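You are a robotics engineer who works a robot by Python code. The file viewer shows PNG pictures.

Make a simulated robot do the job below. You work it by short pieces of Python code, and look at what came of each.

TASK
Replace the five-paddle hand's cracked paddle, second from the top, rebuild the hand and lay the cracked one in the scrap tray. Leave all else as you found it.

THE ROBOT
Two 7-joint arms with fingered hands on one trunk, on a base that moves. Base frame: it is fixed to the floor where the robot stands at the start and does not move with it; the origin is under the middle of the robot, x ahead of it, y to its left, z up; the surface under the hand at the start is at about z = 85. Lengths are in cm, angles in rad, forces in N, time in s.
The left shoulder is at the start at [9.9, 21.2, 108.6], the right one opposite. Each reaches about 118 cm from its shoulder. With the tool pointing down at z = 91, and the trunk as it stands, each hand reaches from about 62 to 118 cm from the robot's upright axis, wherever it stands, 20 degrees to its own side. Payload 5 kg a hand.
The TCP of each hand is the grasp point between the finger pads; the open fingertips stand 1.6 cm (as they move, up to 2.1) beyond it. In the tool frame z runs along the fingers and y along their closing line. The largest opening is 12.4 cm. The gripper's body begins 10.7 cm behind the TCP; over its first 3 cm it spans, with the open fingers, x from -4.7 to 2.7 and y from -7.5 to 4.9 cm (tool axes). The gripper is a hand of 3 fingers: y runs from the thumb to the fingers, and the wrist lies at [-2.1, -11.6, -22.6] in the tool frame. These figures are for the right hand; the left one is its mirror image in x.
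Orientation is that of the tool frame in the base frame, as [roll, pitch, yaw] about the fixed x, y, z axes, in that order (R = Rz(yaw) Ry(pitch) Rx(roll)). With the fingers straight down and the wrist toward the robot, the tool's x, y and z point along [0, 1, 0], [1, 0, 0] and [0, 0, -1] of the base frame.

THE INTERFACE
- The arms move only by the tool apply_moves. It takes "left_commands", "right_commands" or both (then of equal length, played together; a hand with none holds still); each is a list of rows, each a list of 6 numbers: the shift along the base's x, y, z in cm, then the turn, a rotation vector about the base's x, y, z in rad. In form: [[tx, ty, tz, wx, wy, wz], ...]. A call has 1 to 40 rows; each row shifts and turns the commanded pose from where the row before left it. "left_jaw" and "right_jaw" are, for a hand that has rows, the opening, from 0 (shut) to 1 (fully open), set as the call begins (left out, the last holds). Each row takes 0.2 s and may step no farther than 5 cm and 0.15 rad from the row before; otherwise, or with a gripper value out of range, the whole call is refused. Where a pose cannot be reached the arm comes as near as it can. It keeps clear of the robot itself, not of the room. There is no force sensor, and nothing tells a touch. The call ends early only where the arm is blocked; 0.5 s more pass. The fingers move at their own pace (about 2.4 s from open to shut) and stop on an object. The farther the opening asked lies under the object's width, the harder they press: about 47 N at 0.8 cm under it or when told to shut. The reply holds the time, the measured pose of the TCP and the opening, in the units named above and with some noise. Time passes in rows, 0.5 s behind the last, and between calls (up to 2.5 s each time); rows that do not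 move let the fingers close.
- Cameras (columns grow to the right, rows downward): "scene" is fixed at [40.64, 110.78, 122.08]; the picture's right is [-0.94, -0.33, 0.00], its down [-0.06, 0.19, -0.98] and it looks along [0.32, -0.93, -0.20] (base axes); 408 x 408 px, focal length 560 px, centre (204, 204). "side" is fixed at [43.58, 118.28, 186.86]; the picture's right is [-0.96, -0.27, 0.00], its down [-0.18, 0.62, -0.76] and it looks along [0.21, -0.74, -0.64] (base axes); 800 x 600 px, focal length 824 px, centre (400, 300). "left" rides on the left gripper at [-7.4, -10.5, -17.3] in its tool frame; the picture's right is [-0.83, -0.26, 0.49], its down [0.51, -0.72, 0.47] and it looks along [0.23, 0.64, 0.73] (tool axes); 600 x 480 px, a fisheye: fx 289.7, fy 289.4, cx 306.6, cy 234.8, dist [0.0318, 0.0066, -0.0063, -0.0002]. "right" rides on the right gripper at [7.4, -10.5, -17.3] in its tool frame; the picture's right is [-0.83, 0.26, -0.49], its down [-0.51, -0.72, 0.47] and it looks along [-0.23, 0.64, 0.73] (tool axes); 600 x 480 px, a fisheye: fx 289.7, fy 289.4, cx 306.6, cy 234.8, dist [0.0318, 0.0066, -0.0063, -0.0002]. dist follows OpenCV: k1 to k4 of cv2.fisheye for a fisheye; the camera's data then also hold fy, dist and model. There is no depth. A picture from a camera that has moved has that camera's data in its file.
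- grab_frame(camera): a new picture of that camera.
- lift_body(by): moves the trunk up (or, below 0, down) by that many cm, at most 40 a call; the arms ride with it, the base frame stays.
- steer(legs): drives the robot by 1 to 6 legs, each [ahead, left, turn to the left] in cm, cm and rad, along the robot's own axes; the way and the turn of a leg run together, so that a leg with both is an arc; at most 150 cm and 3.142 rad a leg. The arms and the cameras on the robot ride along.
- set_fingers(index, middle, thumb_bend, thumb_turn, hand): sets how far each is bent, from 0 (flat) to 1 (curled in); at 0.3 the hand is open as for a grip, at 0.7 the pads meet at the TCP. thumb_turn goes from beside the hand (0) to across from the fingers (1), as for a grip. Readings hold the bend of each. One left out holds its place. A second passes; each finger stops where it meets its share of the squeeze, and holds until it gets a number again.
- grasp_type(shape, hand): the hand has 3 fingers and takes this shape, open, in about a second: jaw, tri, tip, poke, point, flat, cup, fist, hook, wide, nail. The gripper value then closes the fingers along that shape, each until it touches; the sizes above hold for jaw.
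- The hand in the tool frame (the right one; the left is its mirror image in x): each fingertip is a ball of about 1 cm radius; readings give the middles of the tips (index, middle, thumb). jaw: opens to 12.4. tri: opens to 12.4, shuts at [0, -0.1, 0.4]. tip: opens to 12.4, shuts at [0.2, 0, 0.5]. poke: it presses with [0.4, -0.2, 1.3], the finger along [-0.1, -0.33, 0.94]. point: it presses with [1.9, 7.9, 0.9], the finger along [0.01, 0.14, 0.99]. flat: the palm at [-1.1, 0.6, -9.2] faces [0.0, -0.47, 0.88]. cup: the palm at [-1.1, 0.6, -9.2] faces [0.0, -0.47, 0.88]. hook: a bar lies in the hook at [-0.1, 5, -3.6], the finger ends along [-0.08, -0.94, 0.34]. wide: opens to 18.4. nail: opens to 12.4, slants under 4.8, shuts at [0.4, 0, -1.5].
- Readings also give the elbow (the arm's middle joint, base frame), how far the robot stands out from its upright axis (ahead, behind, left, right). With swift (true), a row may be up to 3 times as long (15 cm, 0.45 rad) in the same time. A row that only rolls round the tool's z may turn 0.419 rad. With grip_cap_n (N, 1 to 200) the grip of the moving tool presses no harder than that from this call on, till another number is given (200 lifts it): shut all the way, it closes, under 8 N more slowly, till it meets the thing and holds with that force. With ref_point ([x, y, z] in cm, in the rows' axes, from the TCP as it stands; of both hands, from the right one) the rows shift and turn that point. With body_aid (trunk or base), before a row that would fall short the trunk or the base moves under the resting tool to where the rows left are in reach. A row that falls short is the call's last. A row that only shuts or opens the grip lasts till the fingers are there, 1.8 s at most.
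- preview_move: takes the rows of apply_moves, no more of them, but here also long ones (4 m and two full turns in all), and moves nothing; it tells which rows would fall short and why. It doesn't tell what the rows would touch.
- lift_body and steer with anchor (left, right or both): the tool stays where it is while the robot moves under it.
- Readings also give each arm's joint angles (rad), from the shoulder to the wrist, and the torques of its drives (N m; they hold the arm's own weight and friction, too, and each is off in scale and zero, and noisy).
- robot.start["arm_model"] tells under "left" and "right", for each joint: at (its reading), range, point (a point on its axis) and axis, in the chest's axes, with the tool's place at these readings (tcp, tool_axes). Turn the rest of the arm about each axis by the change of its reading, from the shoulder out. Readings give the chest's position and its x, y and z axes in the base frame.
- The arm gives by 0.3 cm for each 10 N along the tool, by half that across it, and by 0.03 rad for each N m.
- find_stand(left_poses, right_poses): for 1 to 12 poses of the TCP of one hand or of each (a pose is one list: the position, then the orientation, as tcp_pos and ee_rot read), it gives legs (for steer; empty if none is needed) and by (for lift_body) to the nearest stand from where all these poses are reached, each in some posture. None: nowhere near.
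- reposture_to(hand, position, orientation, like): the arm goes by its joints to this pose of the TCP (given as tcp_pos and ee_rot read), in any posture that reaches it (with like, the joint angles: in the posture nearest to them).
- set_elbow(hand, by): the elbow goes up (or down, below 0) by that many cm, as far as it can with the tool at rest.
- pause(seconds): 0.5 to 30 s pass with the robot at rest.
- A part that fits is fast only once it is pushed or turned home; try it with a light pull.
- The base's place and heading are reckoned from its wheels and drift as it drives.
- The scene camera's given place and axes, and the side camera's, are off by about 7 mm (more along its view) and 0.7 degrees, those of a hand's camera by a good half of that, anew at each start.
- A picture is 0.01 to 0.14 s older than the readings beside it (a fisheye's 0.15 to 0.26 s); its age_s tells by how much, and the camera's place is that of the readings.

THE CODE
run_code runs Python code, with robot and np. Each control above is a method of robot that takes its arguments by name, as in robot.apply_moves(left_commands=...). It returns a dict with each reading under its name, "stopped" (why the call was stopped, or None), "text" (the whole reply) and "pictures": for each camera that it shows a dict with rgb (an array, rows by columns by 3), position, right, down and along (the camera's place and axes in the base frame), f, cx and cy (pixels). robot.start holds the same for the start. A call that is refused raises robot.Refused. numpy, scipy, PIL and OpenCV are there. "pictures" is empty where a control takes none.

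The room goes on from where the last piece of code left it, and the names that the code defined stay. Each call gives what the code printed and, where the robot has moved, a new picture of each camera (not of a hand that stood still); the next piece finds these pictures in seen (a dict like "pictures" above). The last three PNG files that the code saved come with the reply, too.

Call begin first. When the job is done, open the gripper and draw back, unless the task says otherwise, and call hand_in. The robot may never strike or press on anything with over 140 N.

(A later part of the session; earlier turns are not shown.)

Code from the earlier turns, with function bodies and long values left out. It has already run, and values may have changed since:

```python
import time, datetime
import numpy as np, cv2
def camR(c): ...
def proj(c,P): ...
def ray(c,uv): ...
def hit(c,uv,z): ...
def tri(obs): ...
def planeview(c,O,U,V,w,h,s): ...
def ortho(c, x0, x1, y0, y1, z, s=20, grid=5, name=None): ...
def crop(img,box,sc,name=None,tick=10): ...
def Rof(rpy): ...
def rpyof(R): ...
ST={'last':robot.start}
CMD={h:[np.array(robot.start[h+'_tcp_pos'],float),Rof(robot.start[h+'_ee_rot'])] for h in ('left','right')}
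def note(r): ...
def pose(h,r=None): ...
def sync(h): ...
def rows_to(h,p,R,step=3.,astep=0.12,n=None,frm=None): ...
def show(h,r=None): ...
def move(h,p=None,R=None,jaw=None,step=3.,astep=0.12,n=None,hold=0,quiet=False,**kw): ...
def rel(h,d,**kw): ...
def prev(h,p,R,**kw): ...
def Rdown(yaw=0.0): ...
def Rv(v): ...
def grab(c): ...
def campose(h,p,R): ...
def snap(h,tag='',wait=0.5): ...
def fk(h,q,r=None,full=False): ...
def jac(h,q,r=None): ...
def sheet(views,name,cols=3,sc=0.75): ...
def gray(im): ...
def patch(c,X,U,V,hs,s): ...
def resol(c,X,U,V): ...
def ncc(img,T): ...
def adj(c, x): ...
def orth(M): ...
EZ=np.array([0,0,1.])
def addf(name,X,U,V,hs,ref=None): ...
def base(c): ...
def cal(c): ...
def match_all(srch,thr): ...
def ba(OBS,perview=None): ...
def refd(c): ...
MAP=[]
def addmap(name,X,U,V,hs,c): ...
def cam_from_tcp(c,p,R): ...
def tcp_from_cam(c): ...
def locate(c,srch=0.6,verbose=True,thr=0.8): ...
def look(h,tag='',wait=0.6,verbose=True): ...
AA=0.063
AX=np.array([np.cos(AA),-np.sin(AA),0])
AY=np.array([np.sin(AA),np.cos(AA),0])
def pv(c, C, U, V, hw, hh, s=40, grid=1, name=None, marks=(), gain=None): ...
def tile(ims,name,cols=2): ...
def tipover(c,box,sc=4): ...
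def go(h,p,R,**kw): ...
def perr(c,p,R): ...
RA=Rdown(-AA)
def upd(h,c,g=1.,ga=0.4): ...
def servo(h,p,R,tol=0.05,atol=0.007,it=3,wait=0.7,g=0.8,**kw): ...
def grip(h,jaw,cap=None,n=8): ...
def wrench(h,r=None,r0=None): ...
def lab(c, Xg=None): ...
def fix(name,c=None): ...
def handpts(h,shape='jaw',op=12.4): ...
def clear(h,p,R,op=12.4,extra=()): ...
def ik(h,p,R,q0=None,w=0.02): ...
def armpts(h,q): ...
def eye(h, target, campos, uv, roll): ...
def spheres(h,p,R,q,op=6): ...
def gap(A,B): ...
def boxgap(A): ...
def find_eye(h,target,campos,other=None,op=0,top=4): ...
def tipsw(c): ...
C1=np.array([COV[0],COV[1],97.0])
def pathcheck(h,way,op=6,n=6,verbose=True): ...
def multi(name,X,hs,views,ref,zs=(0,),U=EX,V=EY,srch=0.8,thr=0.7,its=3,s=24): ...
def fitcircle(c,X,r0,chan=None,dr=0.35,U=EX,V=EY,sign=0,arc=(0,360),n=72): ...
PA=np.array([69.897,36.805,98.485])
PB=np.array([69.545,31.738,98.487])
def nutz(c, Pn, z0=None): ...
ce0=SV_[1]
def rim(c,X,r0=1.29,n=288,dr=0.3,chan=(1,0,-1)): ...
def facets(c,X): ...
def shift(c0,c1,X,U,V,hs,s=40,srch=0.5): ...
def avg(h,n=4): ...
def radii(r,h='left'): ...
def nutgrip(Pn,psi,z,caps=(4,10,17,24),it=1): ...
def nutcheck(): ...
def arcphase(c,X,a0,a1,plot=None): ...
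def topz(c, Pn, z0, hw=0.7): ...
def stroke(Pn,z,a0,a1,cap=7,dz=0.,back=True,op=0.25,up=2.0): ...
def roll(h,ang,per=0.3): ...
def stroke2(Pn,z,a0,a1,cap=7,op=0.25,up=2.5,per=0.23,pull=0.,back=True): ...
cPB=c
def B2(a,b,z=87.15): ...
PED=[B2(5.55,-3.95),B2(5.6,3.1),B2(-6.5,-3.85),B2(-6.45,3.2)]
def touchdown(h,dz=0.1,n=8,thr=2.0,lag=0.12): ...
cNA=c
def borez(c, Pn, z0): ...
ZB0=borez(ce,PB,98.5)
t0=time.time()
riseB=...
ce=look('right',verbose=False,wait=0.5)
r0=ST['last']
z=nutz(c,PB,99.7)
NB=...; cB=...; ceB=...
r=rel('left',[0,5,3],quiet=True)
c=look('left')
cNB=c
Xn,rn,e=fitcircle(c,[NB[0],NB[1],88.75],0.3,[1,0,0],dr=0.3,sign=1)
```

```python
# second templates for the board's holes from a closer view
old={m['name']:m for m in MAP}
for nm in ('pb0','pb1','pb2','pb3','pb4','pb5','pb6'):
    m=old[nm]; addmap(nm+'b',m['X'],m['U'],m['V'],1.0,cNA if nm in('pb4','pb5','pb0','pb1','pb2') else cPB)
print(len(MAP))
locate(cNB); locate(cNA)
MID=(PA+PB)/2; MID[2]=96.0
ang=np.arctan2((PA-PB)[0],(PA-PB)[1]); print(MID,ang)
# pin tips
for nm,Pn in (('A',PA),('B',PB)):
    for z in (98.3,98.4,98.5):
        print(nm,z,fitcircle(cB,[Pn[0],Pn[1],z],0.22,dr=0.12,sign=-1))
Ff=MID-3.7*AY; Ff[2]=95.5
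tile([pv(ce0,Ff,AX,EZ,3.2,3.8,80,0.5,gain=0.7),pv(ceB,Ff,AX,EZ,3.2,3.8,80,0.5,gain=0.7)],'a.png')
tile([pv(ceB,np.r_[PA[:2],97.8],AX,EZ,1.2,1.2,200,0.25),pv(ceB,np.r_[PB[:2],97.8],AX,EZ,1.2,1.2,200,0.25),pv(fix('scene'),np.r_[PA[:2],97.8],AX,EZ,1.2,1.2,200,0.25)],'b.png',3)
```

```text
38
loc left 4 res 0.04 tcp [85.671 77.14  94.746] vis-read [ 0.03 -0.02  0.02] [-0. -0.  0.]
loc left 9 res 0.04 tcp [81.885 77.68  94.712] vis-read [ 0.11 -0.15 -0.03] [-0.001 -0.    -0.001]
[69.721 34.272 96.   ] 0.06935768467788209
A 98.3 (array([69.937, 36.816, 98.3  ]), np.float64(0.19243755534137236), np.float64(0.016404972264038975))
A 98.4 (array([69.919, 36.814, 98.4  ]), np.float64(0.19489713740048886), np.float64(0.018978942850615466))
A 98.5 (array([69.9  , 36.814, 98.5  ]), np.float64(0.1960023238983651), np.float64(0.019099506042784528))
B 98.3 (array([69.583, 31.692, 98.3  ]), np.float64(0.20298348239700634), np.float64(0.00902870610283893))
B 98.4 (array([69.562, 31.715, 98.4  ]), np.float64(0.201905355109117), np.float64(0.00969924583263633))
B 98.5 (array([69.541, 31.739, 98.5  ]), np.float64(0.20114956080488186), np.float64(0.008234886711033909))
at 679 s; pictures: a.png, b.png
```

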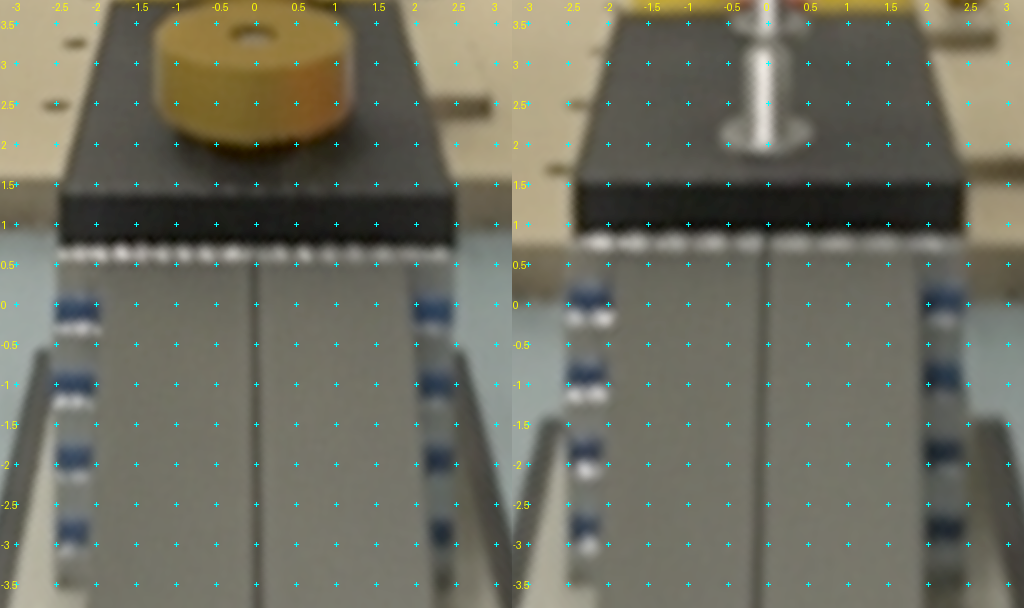

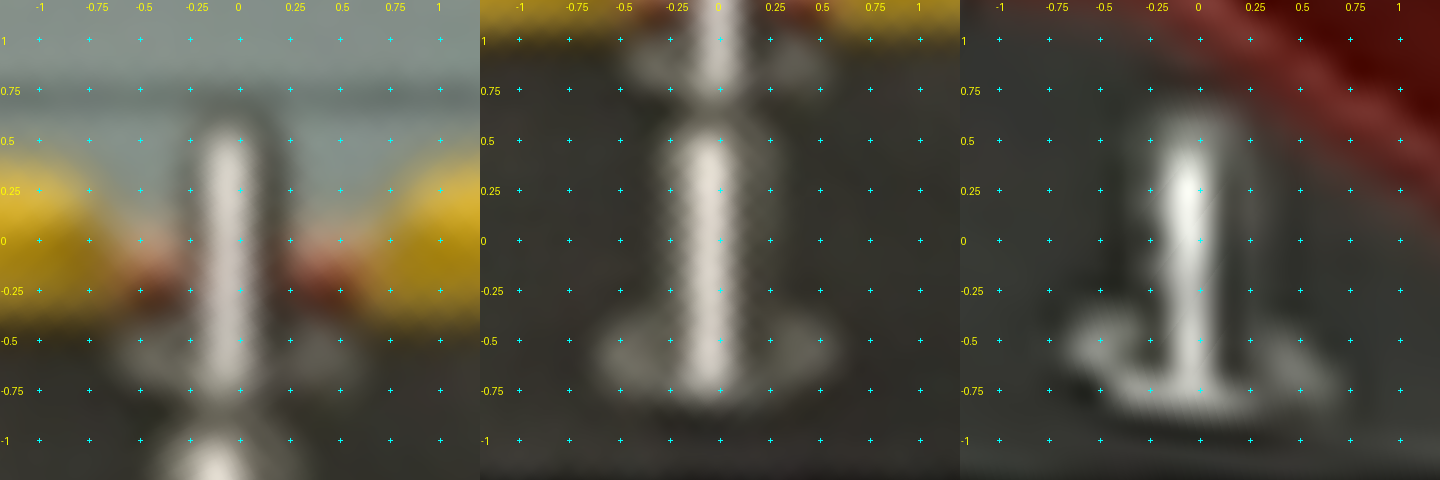

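```python
AA=0.069; AX=np.array([np.cos(AA),-np.sin(AA),0]); AY=np.array([np.sin(AA),np.cos(AA),0]); RA=Rdown(-AA)
PA=np.array([69.905,36.81,98.485]); PB=np.array([69.55,31.732,98.487]); MID=(PA+PB)/2; MID[2]=0
r=go('left',[80,60,106],RA,quiet=True,jaw=0.52)
G=MID-1.2*AY
r=go('left',G+[0,0,104],RA,quiet=True)
c=servo('left',G+[0,0,100],RA,it=2,atol=0.004)
c=servo('left',G+[0,0,96.31],RA,it=2,step=0.8,atol=0.005)
r00=avg('left',3); cG0=c
for j,cap in ((0.44,3),(0.40,3),(0.34,3),(0.34,5)):
    r=grip('left',j,cap,4); print('   cap',cap,np.round(wrench('left',r0=r00),2))
cG=look('left'); ce=look('right')
Fg=G+[0,0,96]
T=tipsw(cG); print(T)
mk=[((t-Fg)@AX,t[2]-96,1.0) for t in T]
tile([pv(ce,Fg,AX,EZ,5.5,3.5,70,0.5,gain=0.7,marks=mk),crop(fix('scene'),(145,220,245,300),6)],'a.png')
```

```text
servo left n 17 err [-0.035 -0.148 -0.045] [0.001 0.003 0.005] read-vis [0.01 0.03 0.04]
 servo left n 17 err [-0.04  -0.018 -0.034] [0.002 0.003 0.005] read-vis [ 0.05  0.02 -0.03]
 servo left n 17 err [-0.039 -0.017 -0.034] [0.002 0.003 0.005] read-vis [ 0.04  0.02 -0.03]
 servo left n 16 err [0.03  0.074 0.158] [-0.002  0.002 -0.   ] read-vis [-0.    0.1   0.01]
 servo left n 16 err [-0.065  0.032 -0.041] [-0.002  0.002  0.   ] read-vis [ 0.06 -0.01 -0.11]
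 servo left n 16 err [ 0.066 -0.026 -0.043] [-0.002  0.002  0.   ] read-vis [ 0.04 -0.05 -0.09]
grip left open 5.4 tips [[-1.19, 3.7, 0.59], [1.2, 3.63, 0.45], [0.04, -3.82, 0.39]] bend [0.52, 0.52, 0.52, 1.0] pos [69.75, 33.0, 96.18]
   cap 3 [-0.01  0.25 -0.07 -0.06  0.02 -0.02]
grip left open 4.87 tips [[-1.24, 3.37, 0.45], [1.21, 3.45, 0.52], [-0.01, -3.62, 0.48]] bend [0.54, 0.54, 0.54, 1.0] pos [69.72, 33.0, 96.21]
   cap 3 [-1.24 -0.36 -0.4   0.01 -0.31  0.13]
grip left open 4.67 tips [[-1.24, 3.09, 0.53], [1.17, 3.21, 0.55], [0.03, -3.45, 0.31]] bend [0.56, 0.55, 0.55, 1.0] pos [69.73, 33.09, 96.41]
   cap 3 [-0.09 -1.21 -4.25  0.3   0.13  0.03]
grip left open 4.15 tips [[-1.3, 3.03, 0.5], [1.24, 3.12, 0.52], [-0.02, -3.29, 0.41]] bend [0.57, 0.56, 0.56, 1.0] pos [69.72, 33.09, 96.37]
   cap 5 [-1.64  1.06 -0.94 -0.33 -0.06 -0.15]
loc left 16 res 0.14 tcp [69.705 33.04  96.345] vis-read [-0.07 -0.05 -0.02] [-0.     0.     0.001]
loc right 7 res 0.09 tcp [84.736 17.715 99.418] vis-read [-0.   0.1 -0.1] [-0.    -0.     0.003]
[[72.638 31.534 95.842]
 [72.901 34.062 95.816]
 [66.42  33.244 95.941]]
at 700 s; pictures: scene, left, side, a.png
```

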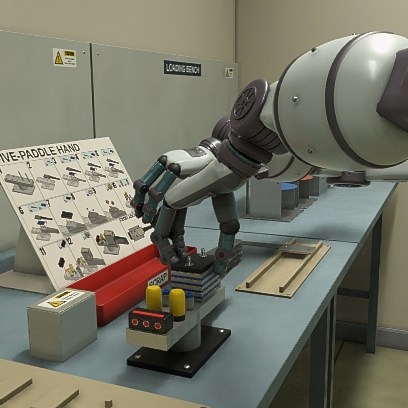

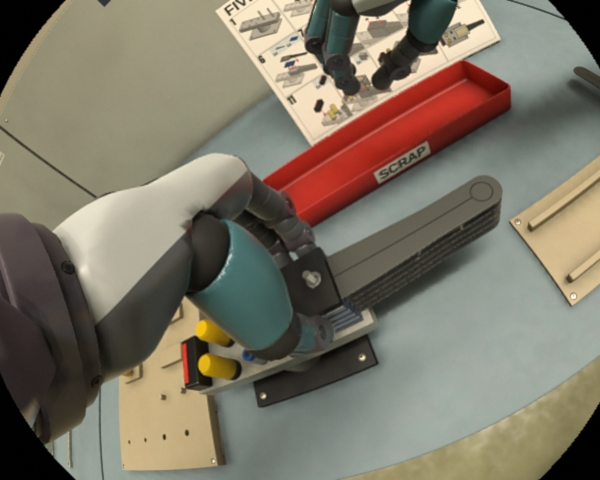

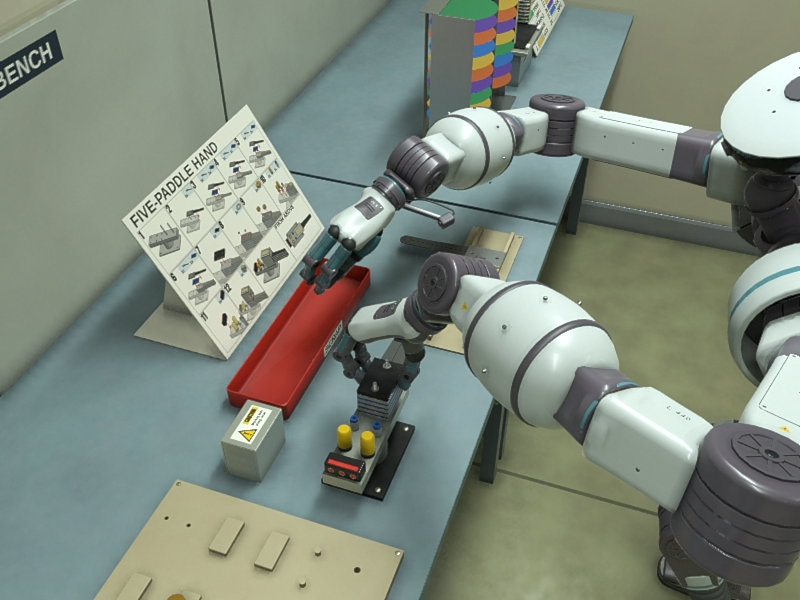

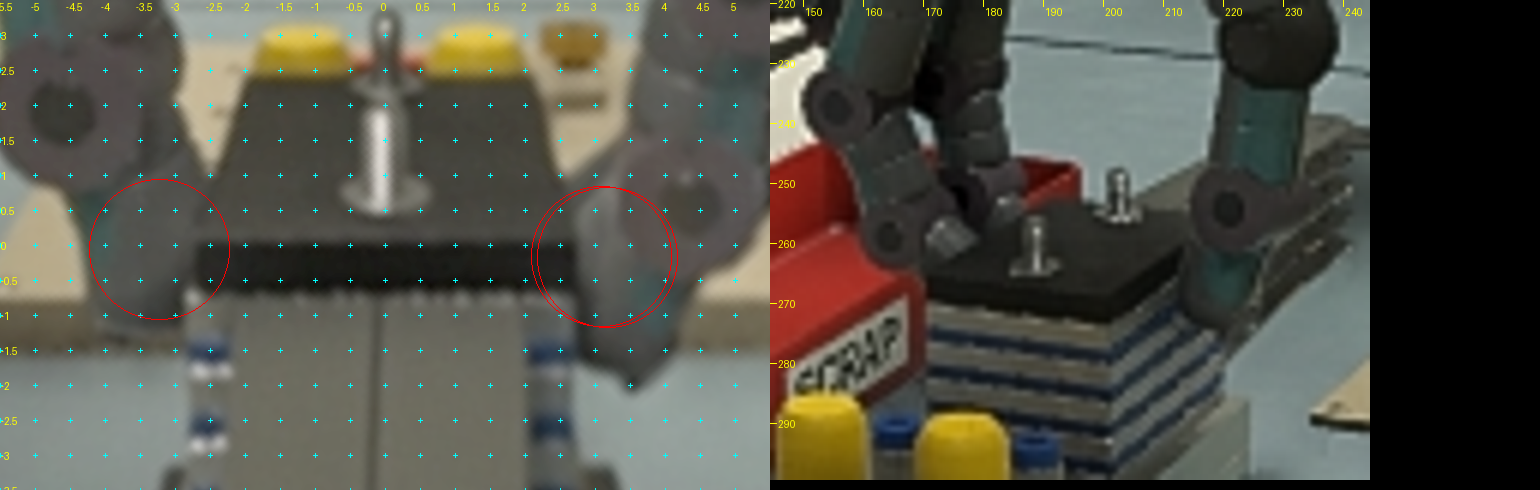

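```python
def stackview(name='a.png',zc=96.0):
    ce=look('right',verbose=False,wait=0.5); cs=fix('scene'); Ff=MID-3.7*AY; Ff[2]=zc; Fb=MID+3.7*AY; Fb[2]=zc; Fs=MID-2.48*AX; Fs[2]=zc
    tile([pv(ce,Ff,AX,EZ,3.6,3.8,62,0.5,gain=0.7),pv(cs,Fb,-AX,EZ,3.6,3.8,62,0.5,gain=0.7),crop(cs,(158,215,248,310),5)],name,3); return ce,cs
r=rel('left',[0,0,0.7],step=0.2); print(np.round(wrench('left',r0=r00),2),r['left_fingertips'],r['left_opening'])
ce,cs=stackview()
```

```text
left t 701.4 pos [69.72 33.21 97.07] rpy [3.136, -0.003, 1.504] open 4.1 err [0.28 0.06 0.09] [ 0.007 -0.002  0.008]
[ 0.16 -1.01 -3.26  0.07 -0.06 -0.03] [[-1.34, 2.85, 0.53], [1.19, 3.04, 0.5], [-0.02, -3.2, 0.23]] 4.1
at 702 s; pictures: scene, left, side, a.png
```

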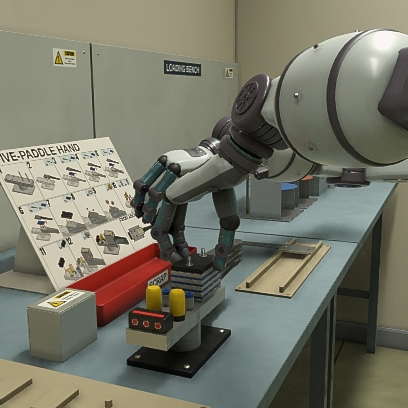

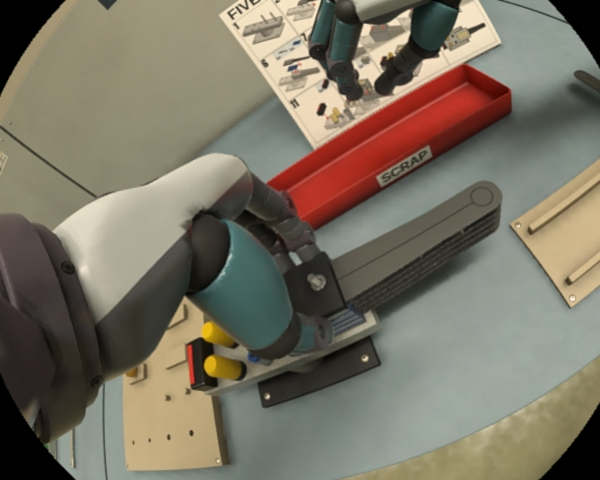

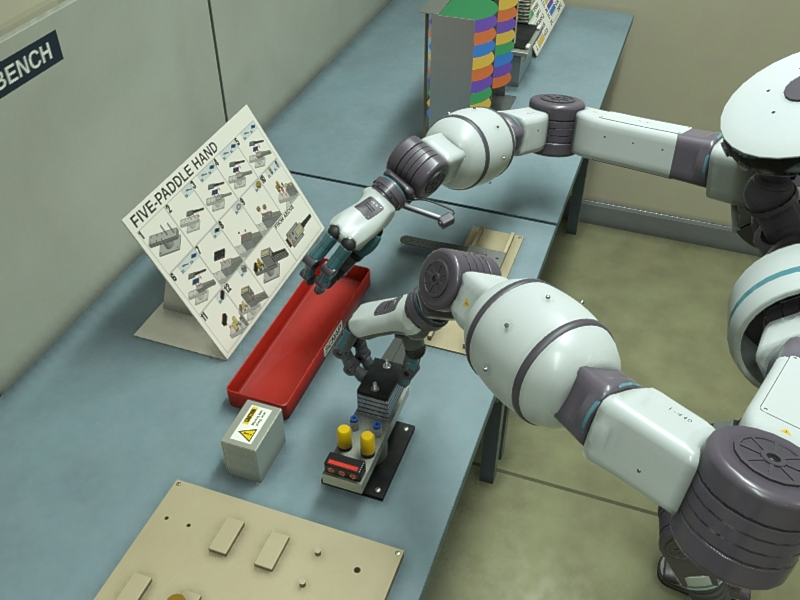

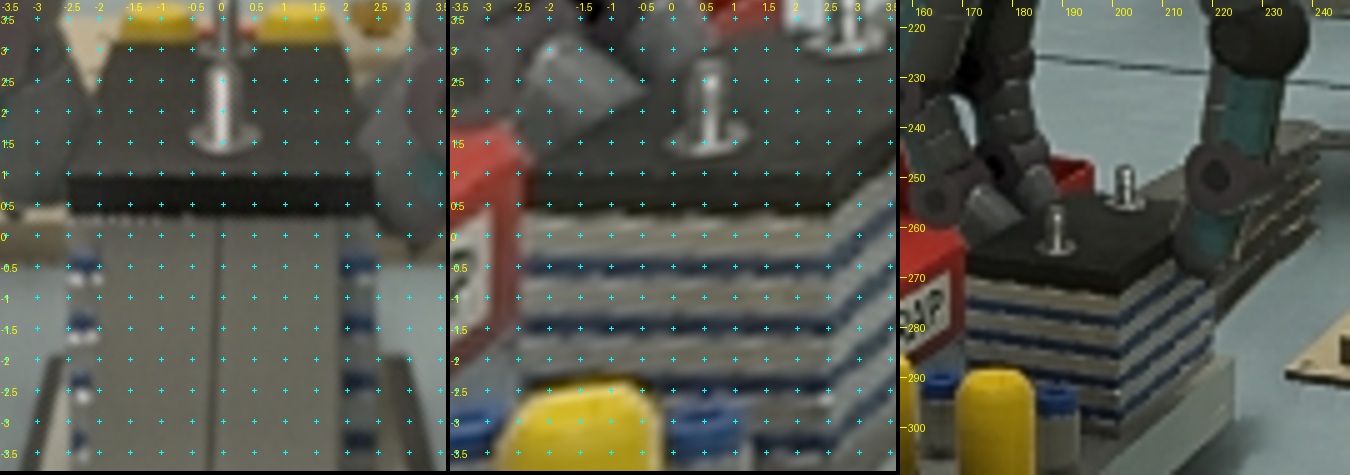

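```python
r=grip('left',0.47,None,4)
c=servo('left',G+[0,0,97.1],RA,it=1,step=0.8,atol=0.005)
r00=avg('left',3)
# push the open thumb sideways against the plate and read the arm's give
print(ST['last']['left_fingertips'])
x0=c['vp'].copy(); k0=CMD['left'][0].copy()
for k in range(7):
    r=rel('left',0.17*AX,quiet=True); ra=avg('left',2); c=look('left',wait=0.5,verbose=False); T=tipsw(c)
    print('cmd %.2f got %.2f dz %.2f'%((CMD['left'][0]-k0)@AX,(c['vp']-x0)@AX,c['vp'][2]-x0[2]),'thumb x %.2f z %.2f'%((T[2]-MID)@AX,T[2][2]),c['tips'][2],np.round(wrench('left',ra,r00)[:3],1))
    if wrench('left',ra,r00)[0]>9: break
ce,cs=stackview()
r=move('left',k0,quiet=True)
```

```text
grip left open 5.56 tips [[-1.3, 3.96, 0.54], [1.26, 3.88, 0.47], [0.12, -4.06, 0.39]] bend [0.51, 0.51, 0.53, 1.0] pos [69.68, 32.84, 96.98]
 servo left n 17 err [ 0.032 -0.028  0.005] [ 0.001 -0.005  0.001] read-vis [-0.08  0.07  0.05]
 servo left n 17 err [ 0.033 -0.028  0.003] [ 0.001 -0.005  0.001] read-vis [-0.08  0.07  0.05]
[[-1.3, 3.96, 0.54], [1.26, 3.88, 0.47], [0.12, -4.06, 0.39]]
cmd 0.17 got 0.08 dz -0.00 thumb x -3.94 z 96.69 [ 0.12 -4.06  0.39] [-0.7  0.4 -0.4]
cmd 0.34 got 0.30 dz 0.00 thumb x -3.72 z 96.69 [ 0.12 -4.06  0.39] [-1.6  1.1 -0. ]
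cmd 0.51 got 0.43 dz 0.01 thumb x -3.60 z 96.70 [ 0.12 -4.06  0.39] [-1.4  1.1  0.3]
cmd 0.68 got 0.56 dz 0.02 thumb x -3.45 z 96.79 [ 0.05 -4.05  0.31] [-1.3  1.6  0.7]
cmd 0.85 got 0.65 dz 0.03 thumb x -3.34 z 96.68 [ 0.01 -4.03  0.43] [1.9 1.4 0.6]
cmd 1.02 got 0.74 dz 0.01 thumb x -3.33 z 96.70 [-0.02 -4.11  0.4 ] [4.7 1.6 0.5]
cmd 1.19 got 0.74 dz -0.00 thumb x -3.40 z 96.68 [-0.01 -4.18  0.42] [9.2 0.2 0.6]
at 724 s; pictures: scene, left, side, a.png
```

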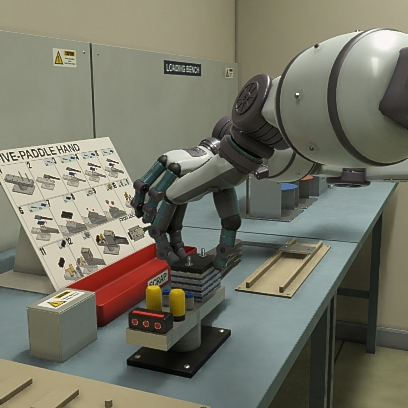

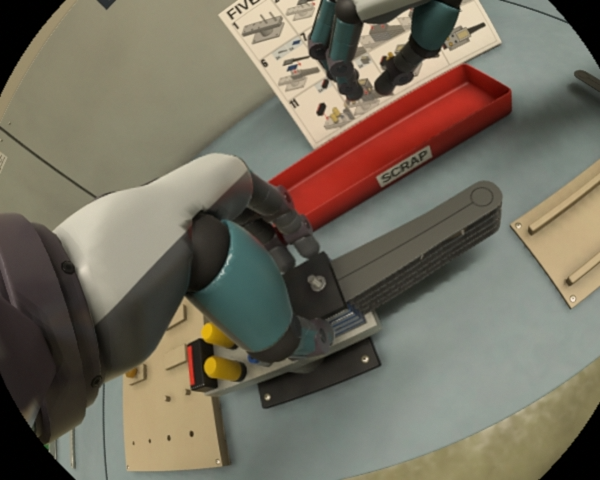

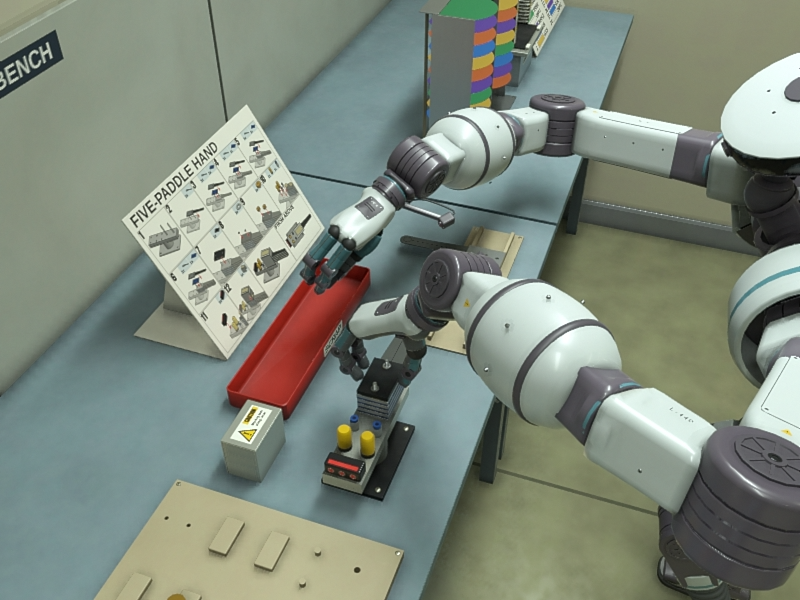

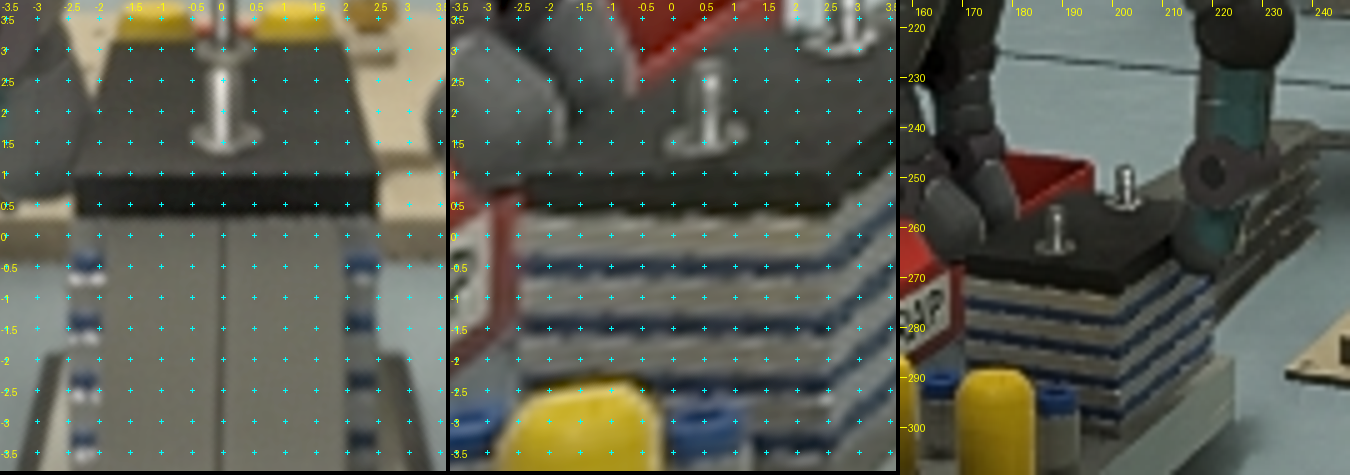

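```python
def platez(ce,z0,a=(-1.8,1.8),yoff=-3.7,rng=0.35):
    # top edge of the plate's dark front face
    X=MID+yoff*AY; zs=np.arange(z0-rng,z0+rng,0.01); g=gray(ce['rgb']); out=[]
    for xa in a:
        Pp=X+(xa+np.linspace(-0.3,0.3,7))[:,None,None]*AX+zs[None,:,None]*EZ
        uv=proj(ce,Pp).astype(np.float32); pr=cv2.remap(g,uv[...,0],uv[...,1],cv2.INTER_CUBIC).mean(0)
        d=np.maximum(np.diff(pr),0); d=np.maximum(d-0.4*d.max(),0)+1e-9; out.append(round(float((d*(zs[1:]+zs[:-1])/2).sum()/d.sum()),2))
    return out
G=MID-0.6*AY
c=servo('left',G+[0,0,97.05],RA,it=2,step=0.8,atol=0.005)
r00=avg('left',3)
for op in (5.2,4.85,4.5):
    r=grip('left',op/12.4,5,6); print('   asked',op,np.round(wrench('left',r0=r00)[:3],1))
pz=97.02
for k in range(4):
    r=rel('left',[0,0,0.15],quiet=True); ce=look('right',verbose=False,wait=0.5); r=ST['last']; z=platez(ce,pz+0.1); pz=np.mean(z)
    print(r['left_tcp_pos'],r['left_opening'],r['left_fingertips'],np.round(wrench('left',r,r00)[:3],1),z)
ce,cs=stackview()
```

```text
servo left n 16 err [-0.017 -0.01  -0.078] [ 0.001 -0.002  0.   ] read-vis [0.01 0.06 0.11]
 servo left n 16 err [-0.025 -0.021  0.007] [ 0.001 -0.002  0.   ] read-vis [-0.02  0.04 -0.05]
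grip left open 5.16 tips [[-1.22, 3.58, 0.47], [1.2, 3.55, 0.48], [-0.03, -3.78, 0.4]] bend [0.53, 0.53, 0.53, 1.0] pos [69.63, 33.69, 97.01]
   asked 5.2 [ 0.9 -0.3 -0.5]
grip left open 4.87 tips [[-1.14, 3.45, 0.48], [1.18, 3.4, 0.5], [0.03, -3.52, 0.49]] bend [0.54, 0.54, 0.54, 1.0] pos [69.64, 33.68, 97.01]
   asked 4.85 [ 0.8 -0.3  0.1]
grip left open 4.72 tips [[-1.33, 3.2, 0.51], [1.15, 3.34, 0.55], [-0.01, -3.41, 0.27]] bend [0.55, 0.55, 0.54, 1.0] pos [69.65, 33.69, 96.99]
   asked 4.5 [-0.5  0.4  0.2]
[69.66, 33.77, 97.18] 4.66 [[-1.33, 3.2, 0.51], [1.15, 3.34, 0.55], [-0.01, -3.41, 0.27]] [0.1 0.2 0.4] [97.25, 97.26]
[69.59, 33.59, 97.34] 4.66 [[-1.33, 3.2, 0.51], [1.15, 3.34, 0.55], [-0.01, -3.41, 0.27]] [ 1.6 -0.2  1. ] [97.41, 97.41]
[69.7, 33.71, 97.42] 4.67 [[-1.21, 3.29, 0.47], [1.15, 3.34, 0.55], [-0.04, -3.41, 0.34]] [-0.3  1.1  0.6] [97.58, 97.58]
[69.55, 33.72, 97.62] 4.65 [[-1.18, 3.23, 0.49], [1.15, 3.34, 0.55], [-0.04, -3.41, 0.34]] [ 1.7 -1.3  0.4] [97.68, 97.68]
at 738 s; pictures: scene, left, side, a.png
```

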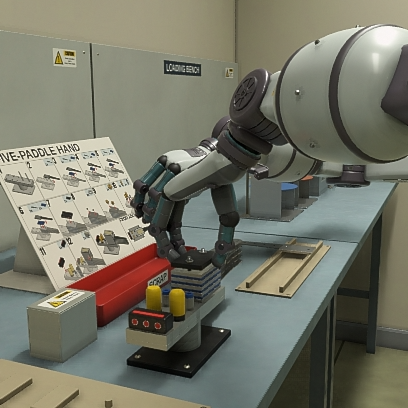

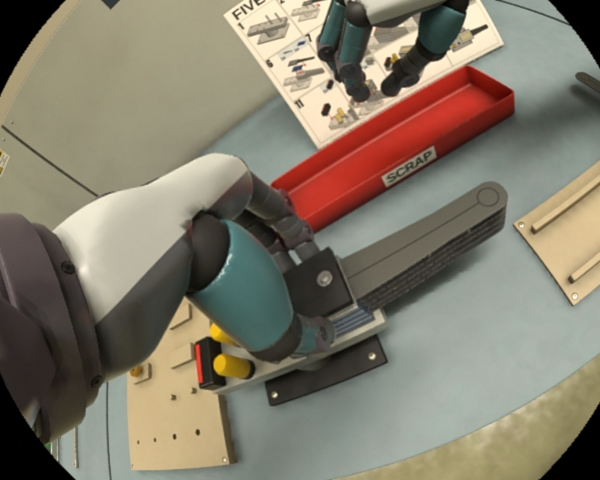

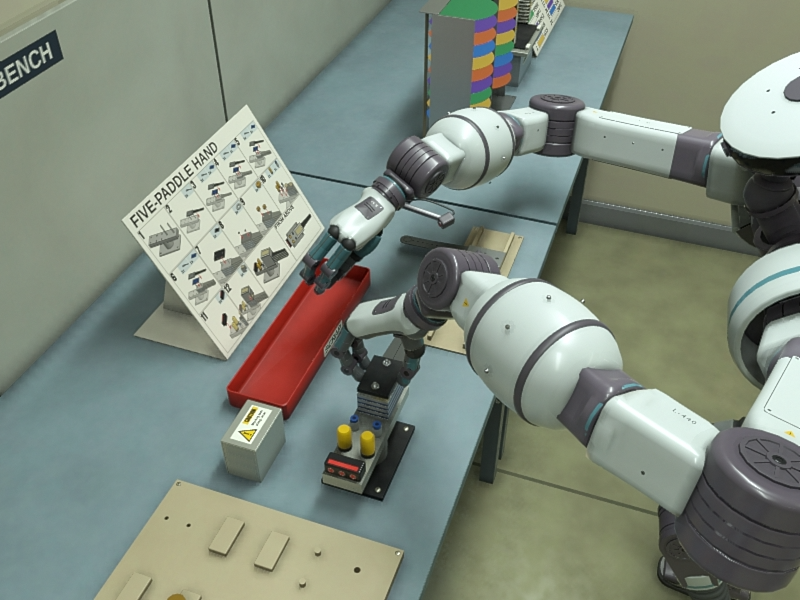

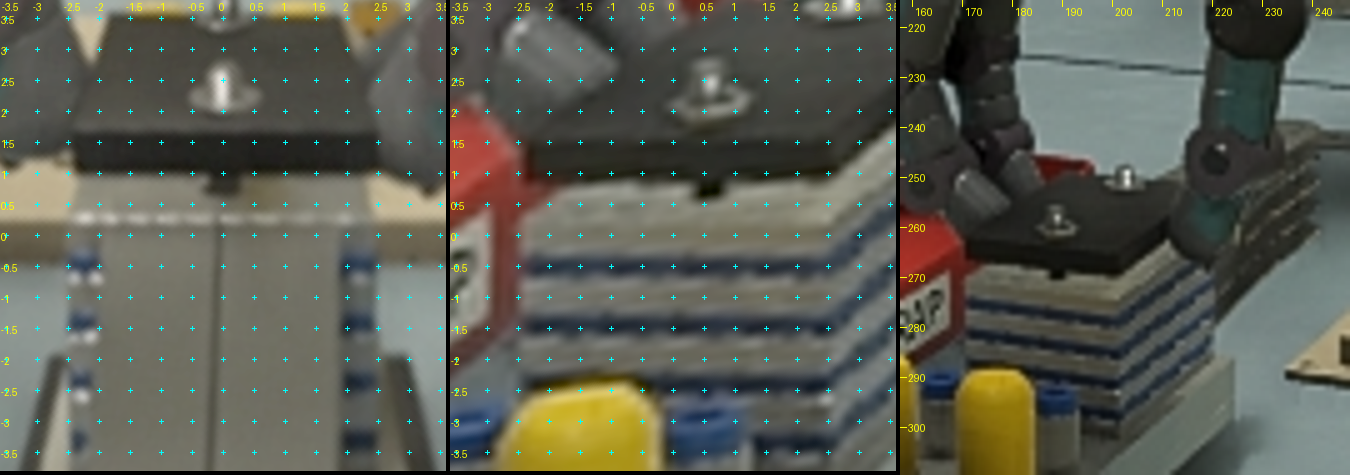

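```python
for k in range(4):
    r=rel('left',[0,0,0.4],step=0.1,quiet=True); c=look('left',wait=0.5,verbose=False); print(np.round(c['vp'],2),np.round(perr(c,G,RA)[1],4),ST['last']['left_opening'])
cPl0=c
r=rel('left',[0,0,1.0],step=0.25,quiet=True)
cPl=look('left'); ce=look('right',verbose=False); cs=fix('scene'); cd=fix('side')
zt=cPl['vp'][2]+0.03
X=MID+[0,0,zt]
tile([pv(cPl,X,-AY,AX,4.5,3.2,70,1,gain=0.7),pv(ce,X,AX,EZ,4.5,3.2,70,1,gain=0.7),pv(cd,X,-AY,AX,4.5,3.2,70,1,gain=0.7),crop(cs,(158,205,248,269),7)],'a.png',2)
```

```text
[69.68 33.67 98.03] [ 0.001 -0.002  0.   ] 4.66
[69.7  33.65 98.44] [ 0.001 -0.002  0.   ] 4.67
[69.75 33.67 98.85] [ 0.001 -0.002  0.001] 4.64
[69.69 33.68 99.29] [ 0.001 -0.002  0.   ] 4.61
loc left 17 res 0.09 tcp [ 69.714  33.682 100.23 ] vis-read [ 0.05 -0.01 -0.12] [ 0.     0.001 -0.001]
at 747 s; pictures: scene, left, side, a.png
```

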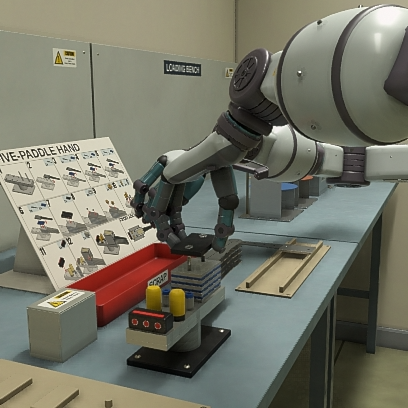

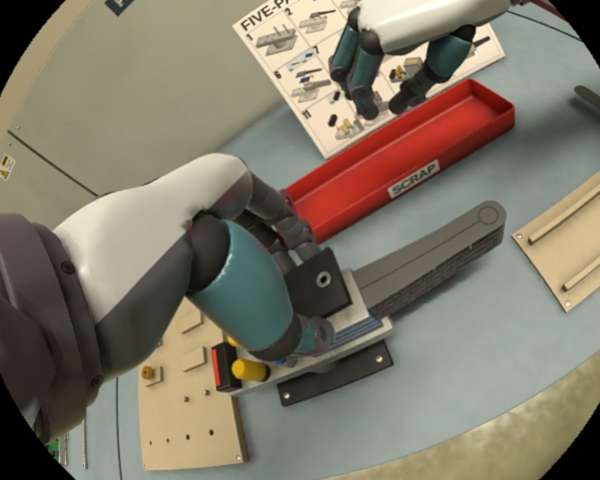

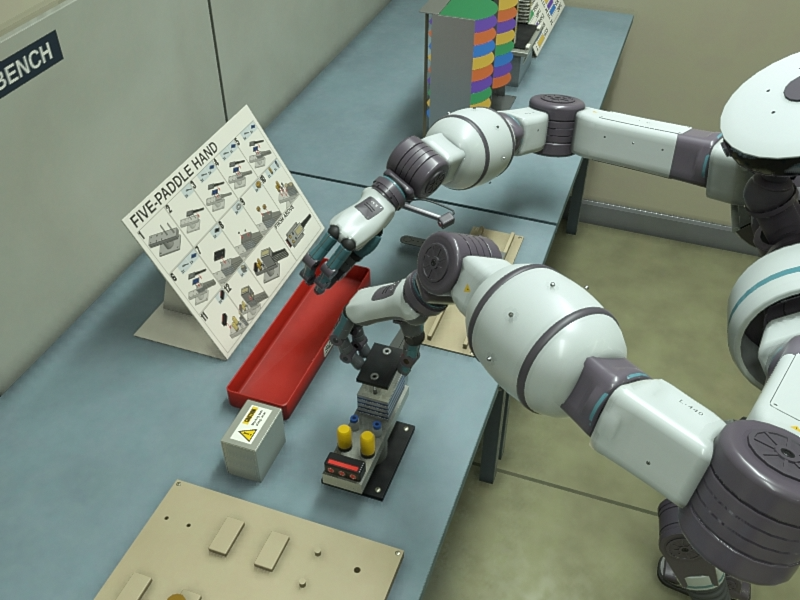

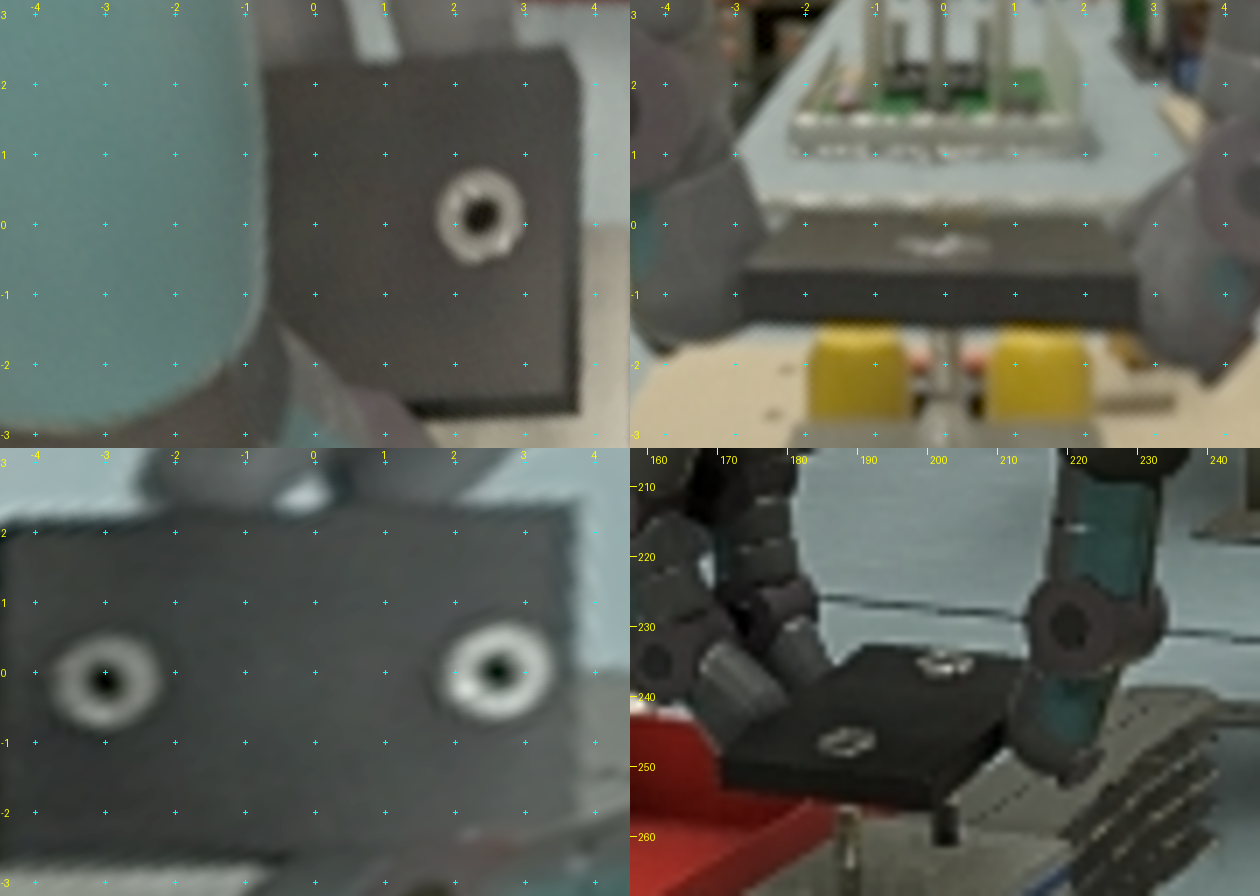

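```python
def washers(cl,cd,cs,zt,guess):
    out=[]
    for X in guess:
        obs=[]
        for c in (cl,cd,cs):
            if c is None: continue
            if c is cs:
                # centroid of the bright ring
                uv=proj(c,X); g=gray(c['rgb']); u0,v0=int(uv[0]),int(uv[1]); w=g[v0-5:v0+6,u0-7:u0+8]; w=np.maximum(w-np.median(w)-15,0)
                vv,uu=np.mgrid[v0-5:v0+6,u0-7:u0+8]; obs.append((c,np.array([(w*uu).sum(),(w*vv).sum()])/w.sum()))
            else:
                Xc,rr,e=fitcircle(c,X,0.62,dr=0.3,sign=-1)
                if e<0.03 and abs(rr-0.62)<0.1: obs.append((c,proj(c,Xc)))
        out.append(tri(obs) if len(obs)>1 else None)
    return out
gA=hit(cd,proj(cd,X+3.0*AY-0.1*AX),99.9); gB=hit(cd,proj(cd,X-2.6*AY),100.4)
print(washers(cPl,cd,cs,zt,[gA,gB]))
r=grip('left',4.2/12.4,10,3)
cPl2=look('left',wait=0.5); cs=fix('scene'); cd=fix('side')
print(washers(cPl2,cd,cs,zt,[gA,gB]))
tile([pv(cPl2,X,-AY,AX,4.5,3.2,70,1,gain=0.7),crop(cs,(158,205,248,269),7)],'a.png',2)
```

```text
[(array([69.896, 36.871, 99.866]), [array([ 0.3, -0. ]), array([-0.3,  0. ])]), (array([ 69.433,  31.88 , 100.752]), [array([-1.6,  0. ]), array([ 0.4, -1.2]), array([-0. ,  1.2])])]
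grip left open 4.36 tips [[-1.33, 3.16, 0.46], [1.22, 3.19, 0.55], [-0.05, -3.41, 0.4]] bend [0.56, 0.55, 0.56, 1.0] pos [69.66, 33.69, 100.34]
loc left 17 res 0.10 tcp [ 69.714  33.684 100.22 ] vis-read [ 0.05 -0.01 -0.13] [ 0.     0.001 -0.001]
[None, (array([ 69.417,  31.772, 100.887]), [array([-0.9, -1.1]), array([0.5, 0.4])])]
at 749 s; pictures: scene, side, a.png
```

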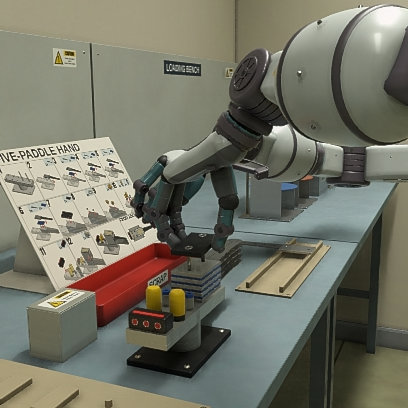

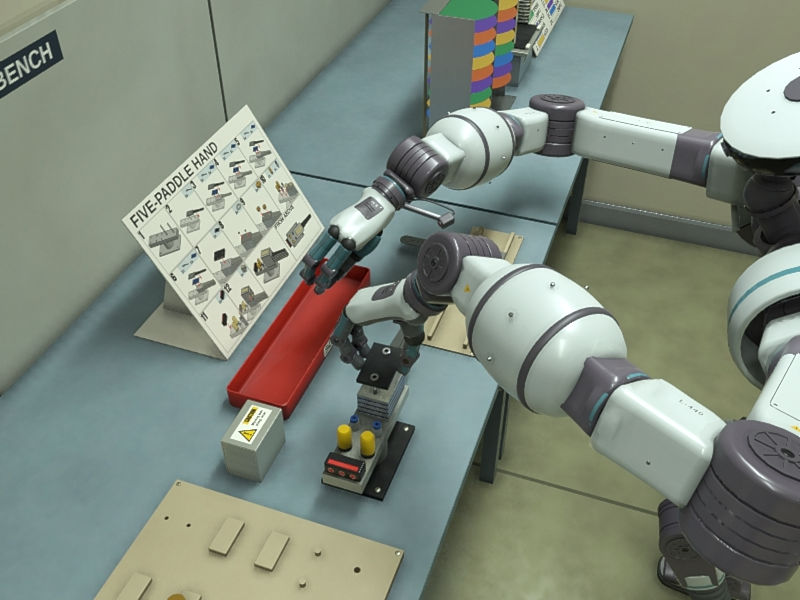

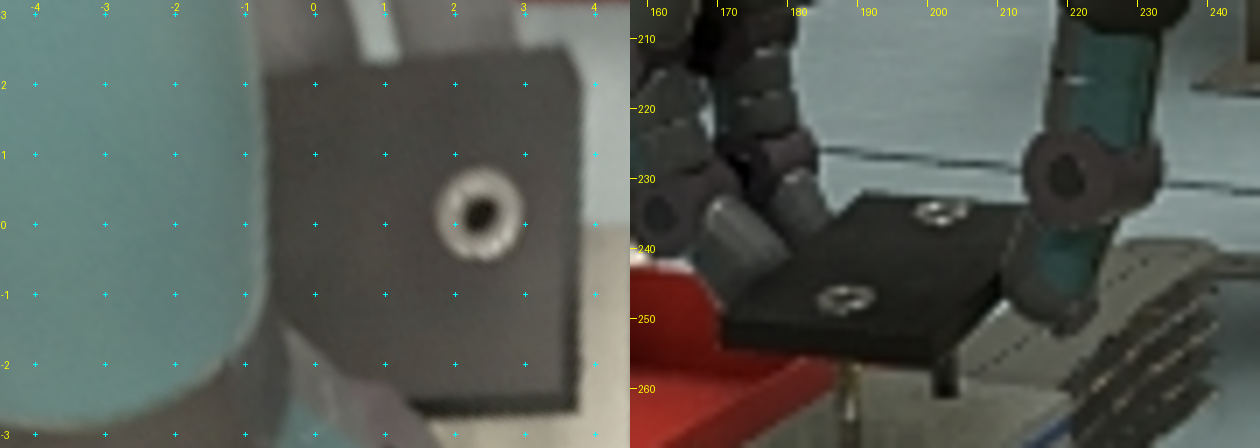

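```python
r0=ST['last']
r=rel('left',[0,0,-1.15],step=0.4); print(np.round(wrench('left',r,r0)[:3],1),r['left_opening'])
ce=grab('right'); ce=dict(ceB,rgb=ce['rgb']); ce.pop('g',None)
cs=fix('scene'); cd=fix('side'); cl=dict(grab('left')); cl.update(h='left',tp=pose('left')[0],tR=pose('left')[1],tips=np.array(r['left_fingertips'])); cl=locate(cl)
X=MID+[0,0,cl['vp'][2]+0.03]
tile([pv(cl,X,-AY,AX,4.5,3.2,70,1,gain=0.7),pv(ce,X,AX,EZ,4.5,3.2,70,1,gain=0.7),pv(cd,X,-AY,AX,4.5,3.2,70,1,gain=0.7),crop(cs,(158,212,248,276),7)],'a.png',2)
```

```text
left t 749.6 pos [69.69 33.75 98.95] rpy [3.139, -0.001, 1.503] open 4.36 err [ 0.23 -0.03 -0.18] [ 0.006 -0.002  0.008]
[-3.3  0.9 -0.9] 4.36
loc left 17 res 0.12 tcp [69.721 33.679 99.323] vis-read [ 0.03 -0.07  0.37] [ 0.002  0.    -0.001]
at 750 s; pictures: scene, left, side, a.png
```

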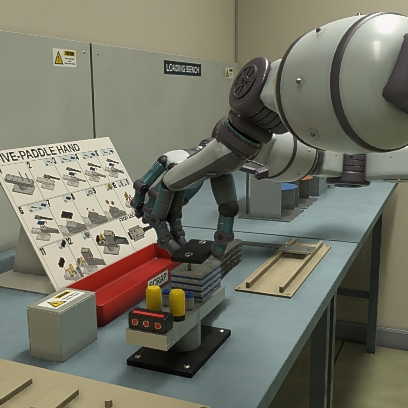

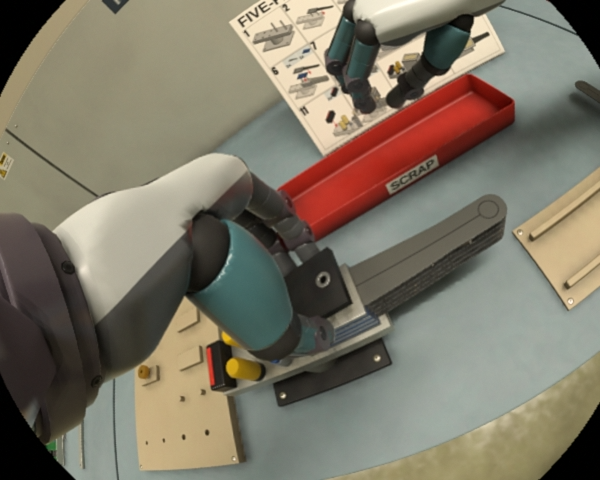

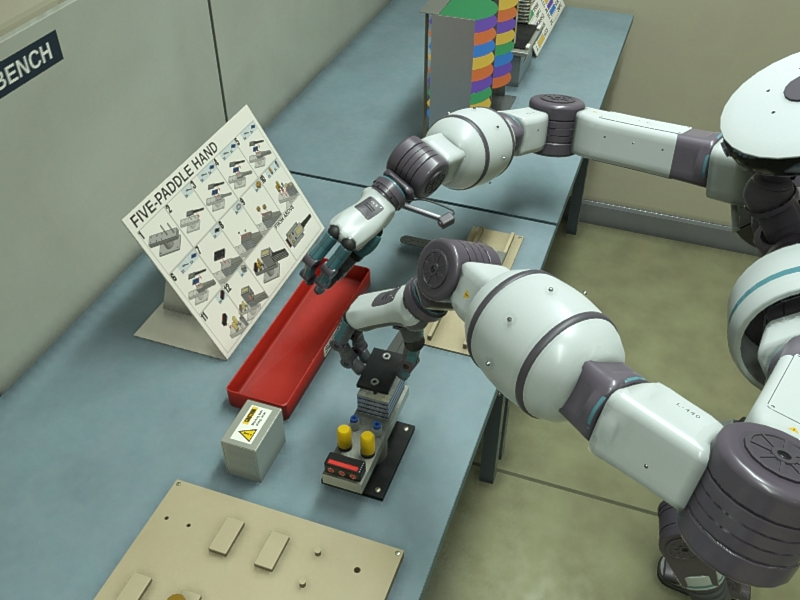

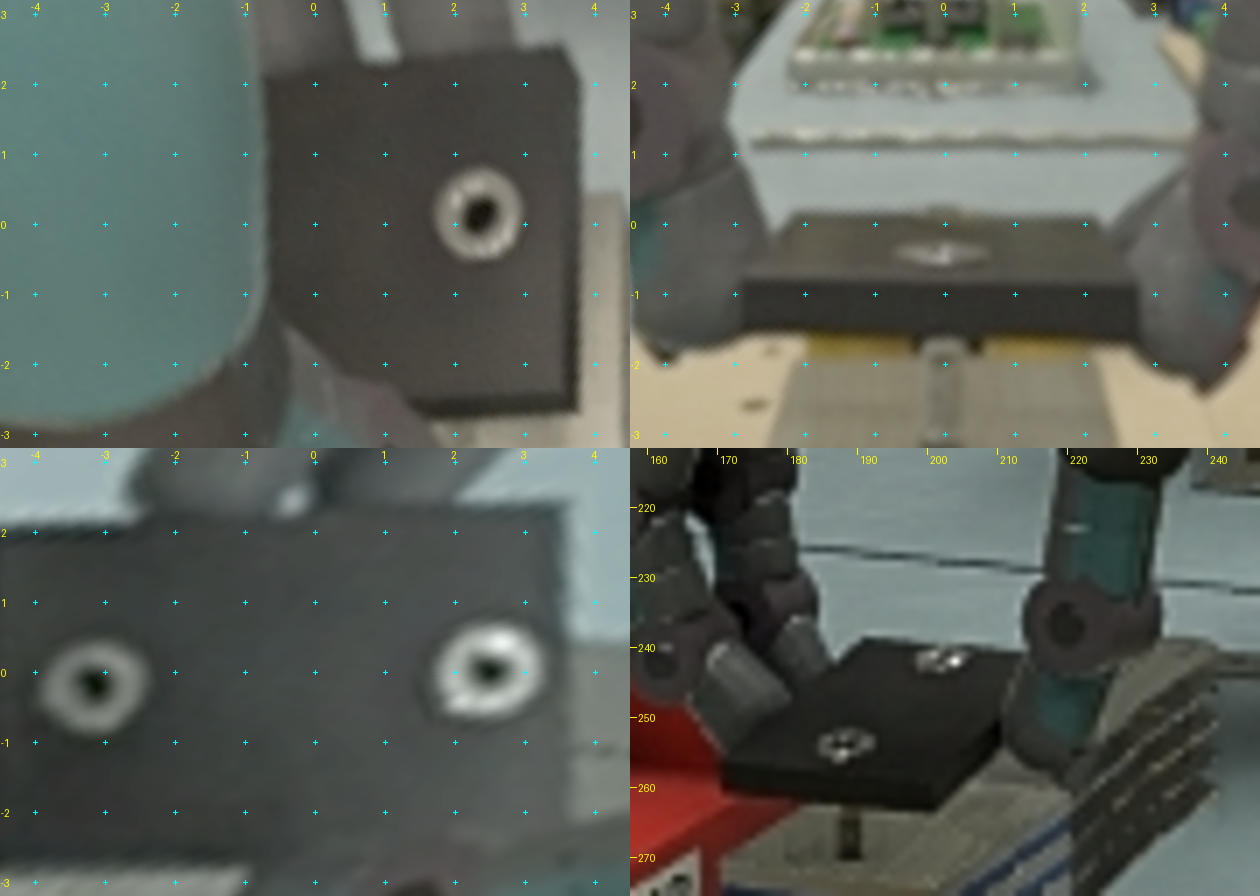

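```python
def plateview(name='a.png',dz=0.03,cl=None):
    cl=cl or look('left',wait=0.5); ce=dict(ceB,rgb=grab('right')['rgb']); ce.pop('g',None); cs=fix('scene'); cd=fix('side')
    X=MID+[0,0,cl['vp'][2]+dz]; v0=proj(cs,X)[1]
    tile([pv(cl,X,-AY,AX,4.5,3.2,70,1,gain=0.7),pv(ce,X,AX,EZ,4.5,3.2,70,1,gain=0.7),pv(cd,X,-AY,AX,4.5,3.2,70,1,gain=0.7),crop(cs,(158,v0-30,248,v0+34),7)],name,2)
    return cl,ce,cs,cd
cl,ce,cs,cd=plateview(); print(np.round(wrench('left',ST['last'],r0)[:3],1),ST['last']['left_opening'])
```

```text
loc left 17 res 0.10 tcp [69.723 33.672 99.101] vis-read [ 0.04 -0.08  0.15] [ 0.001  0.    -0.001]
[-2.1  1.1  0.1] 4.36
at 750 s; pictures: scene, side, a.png
```

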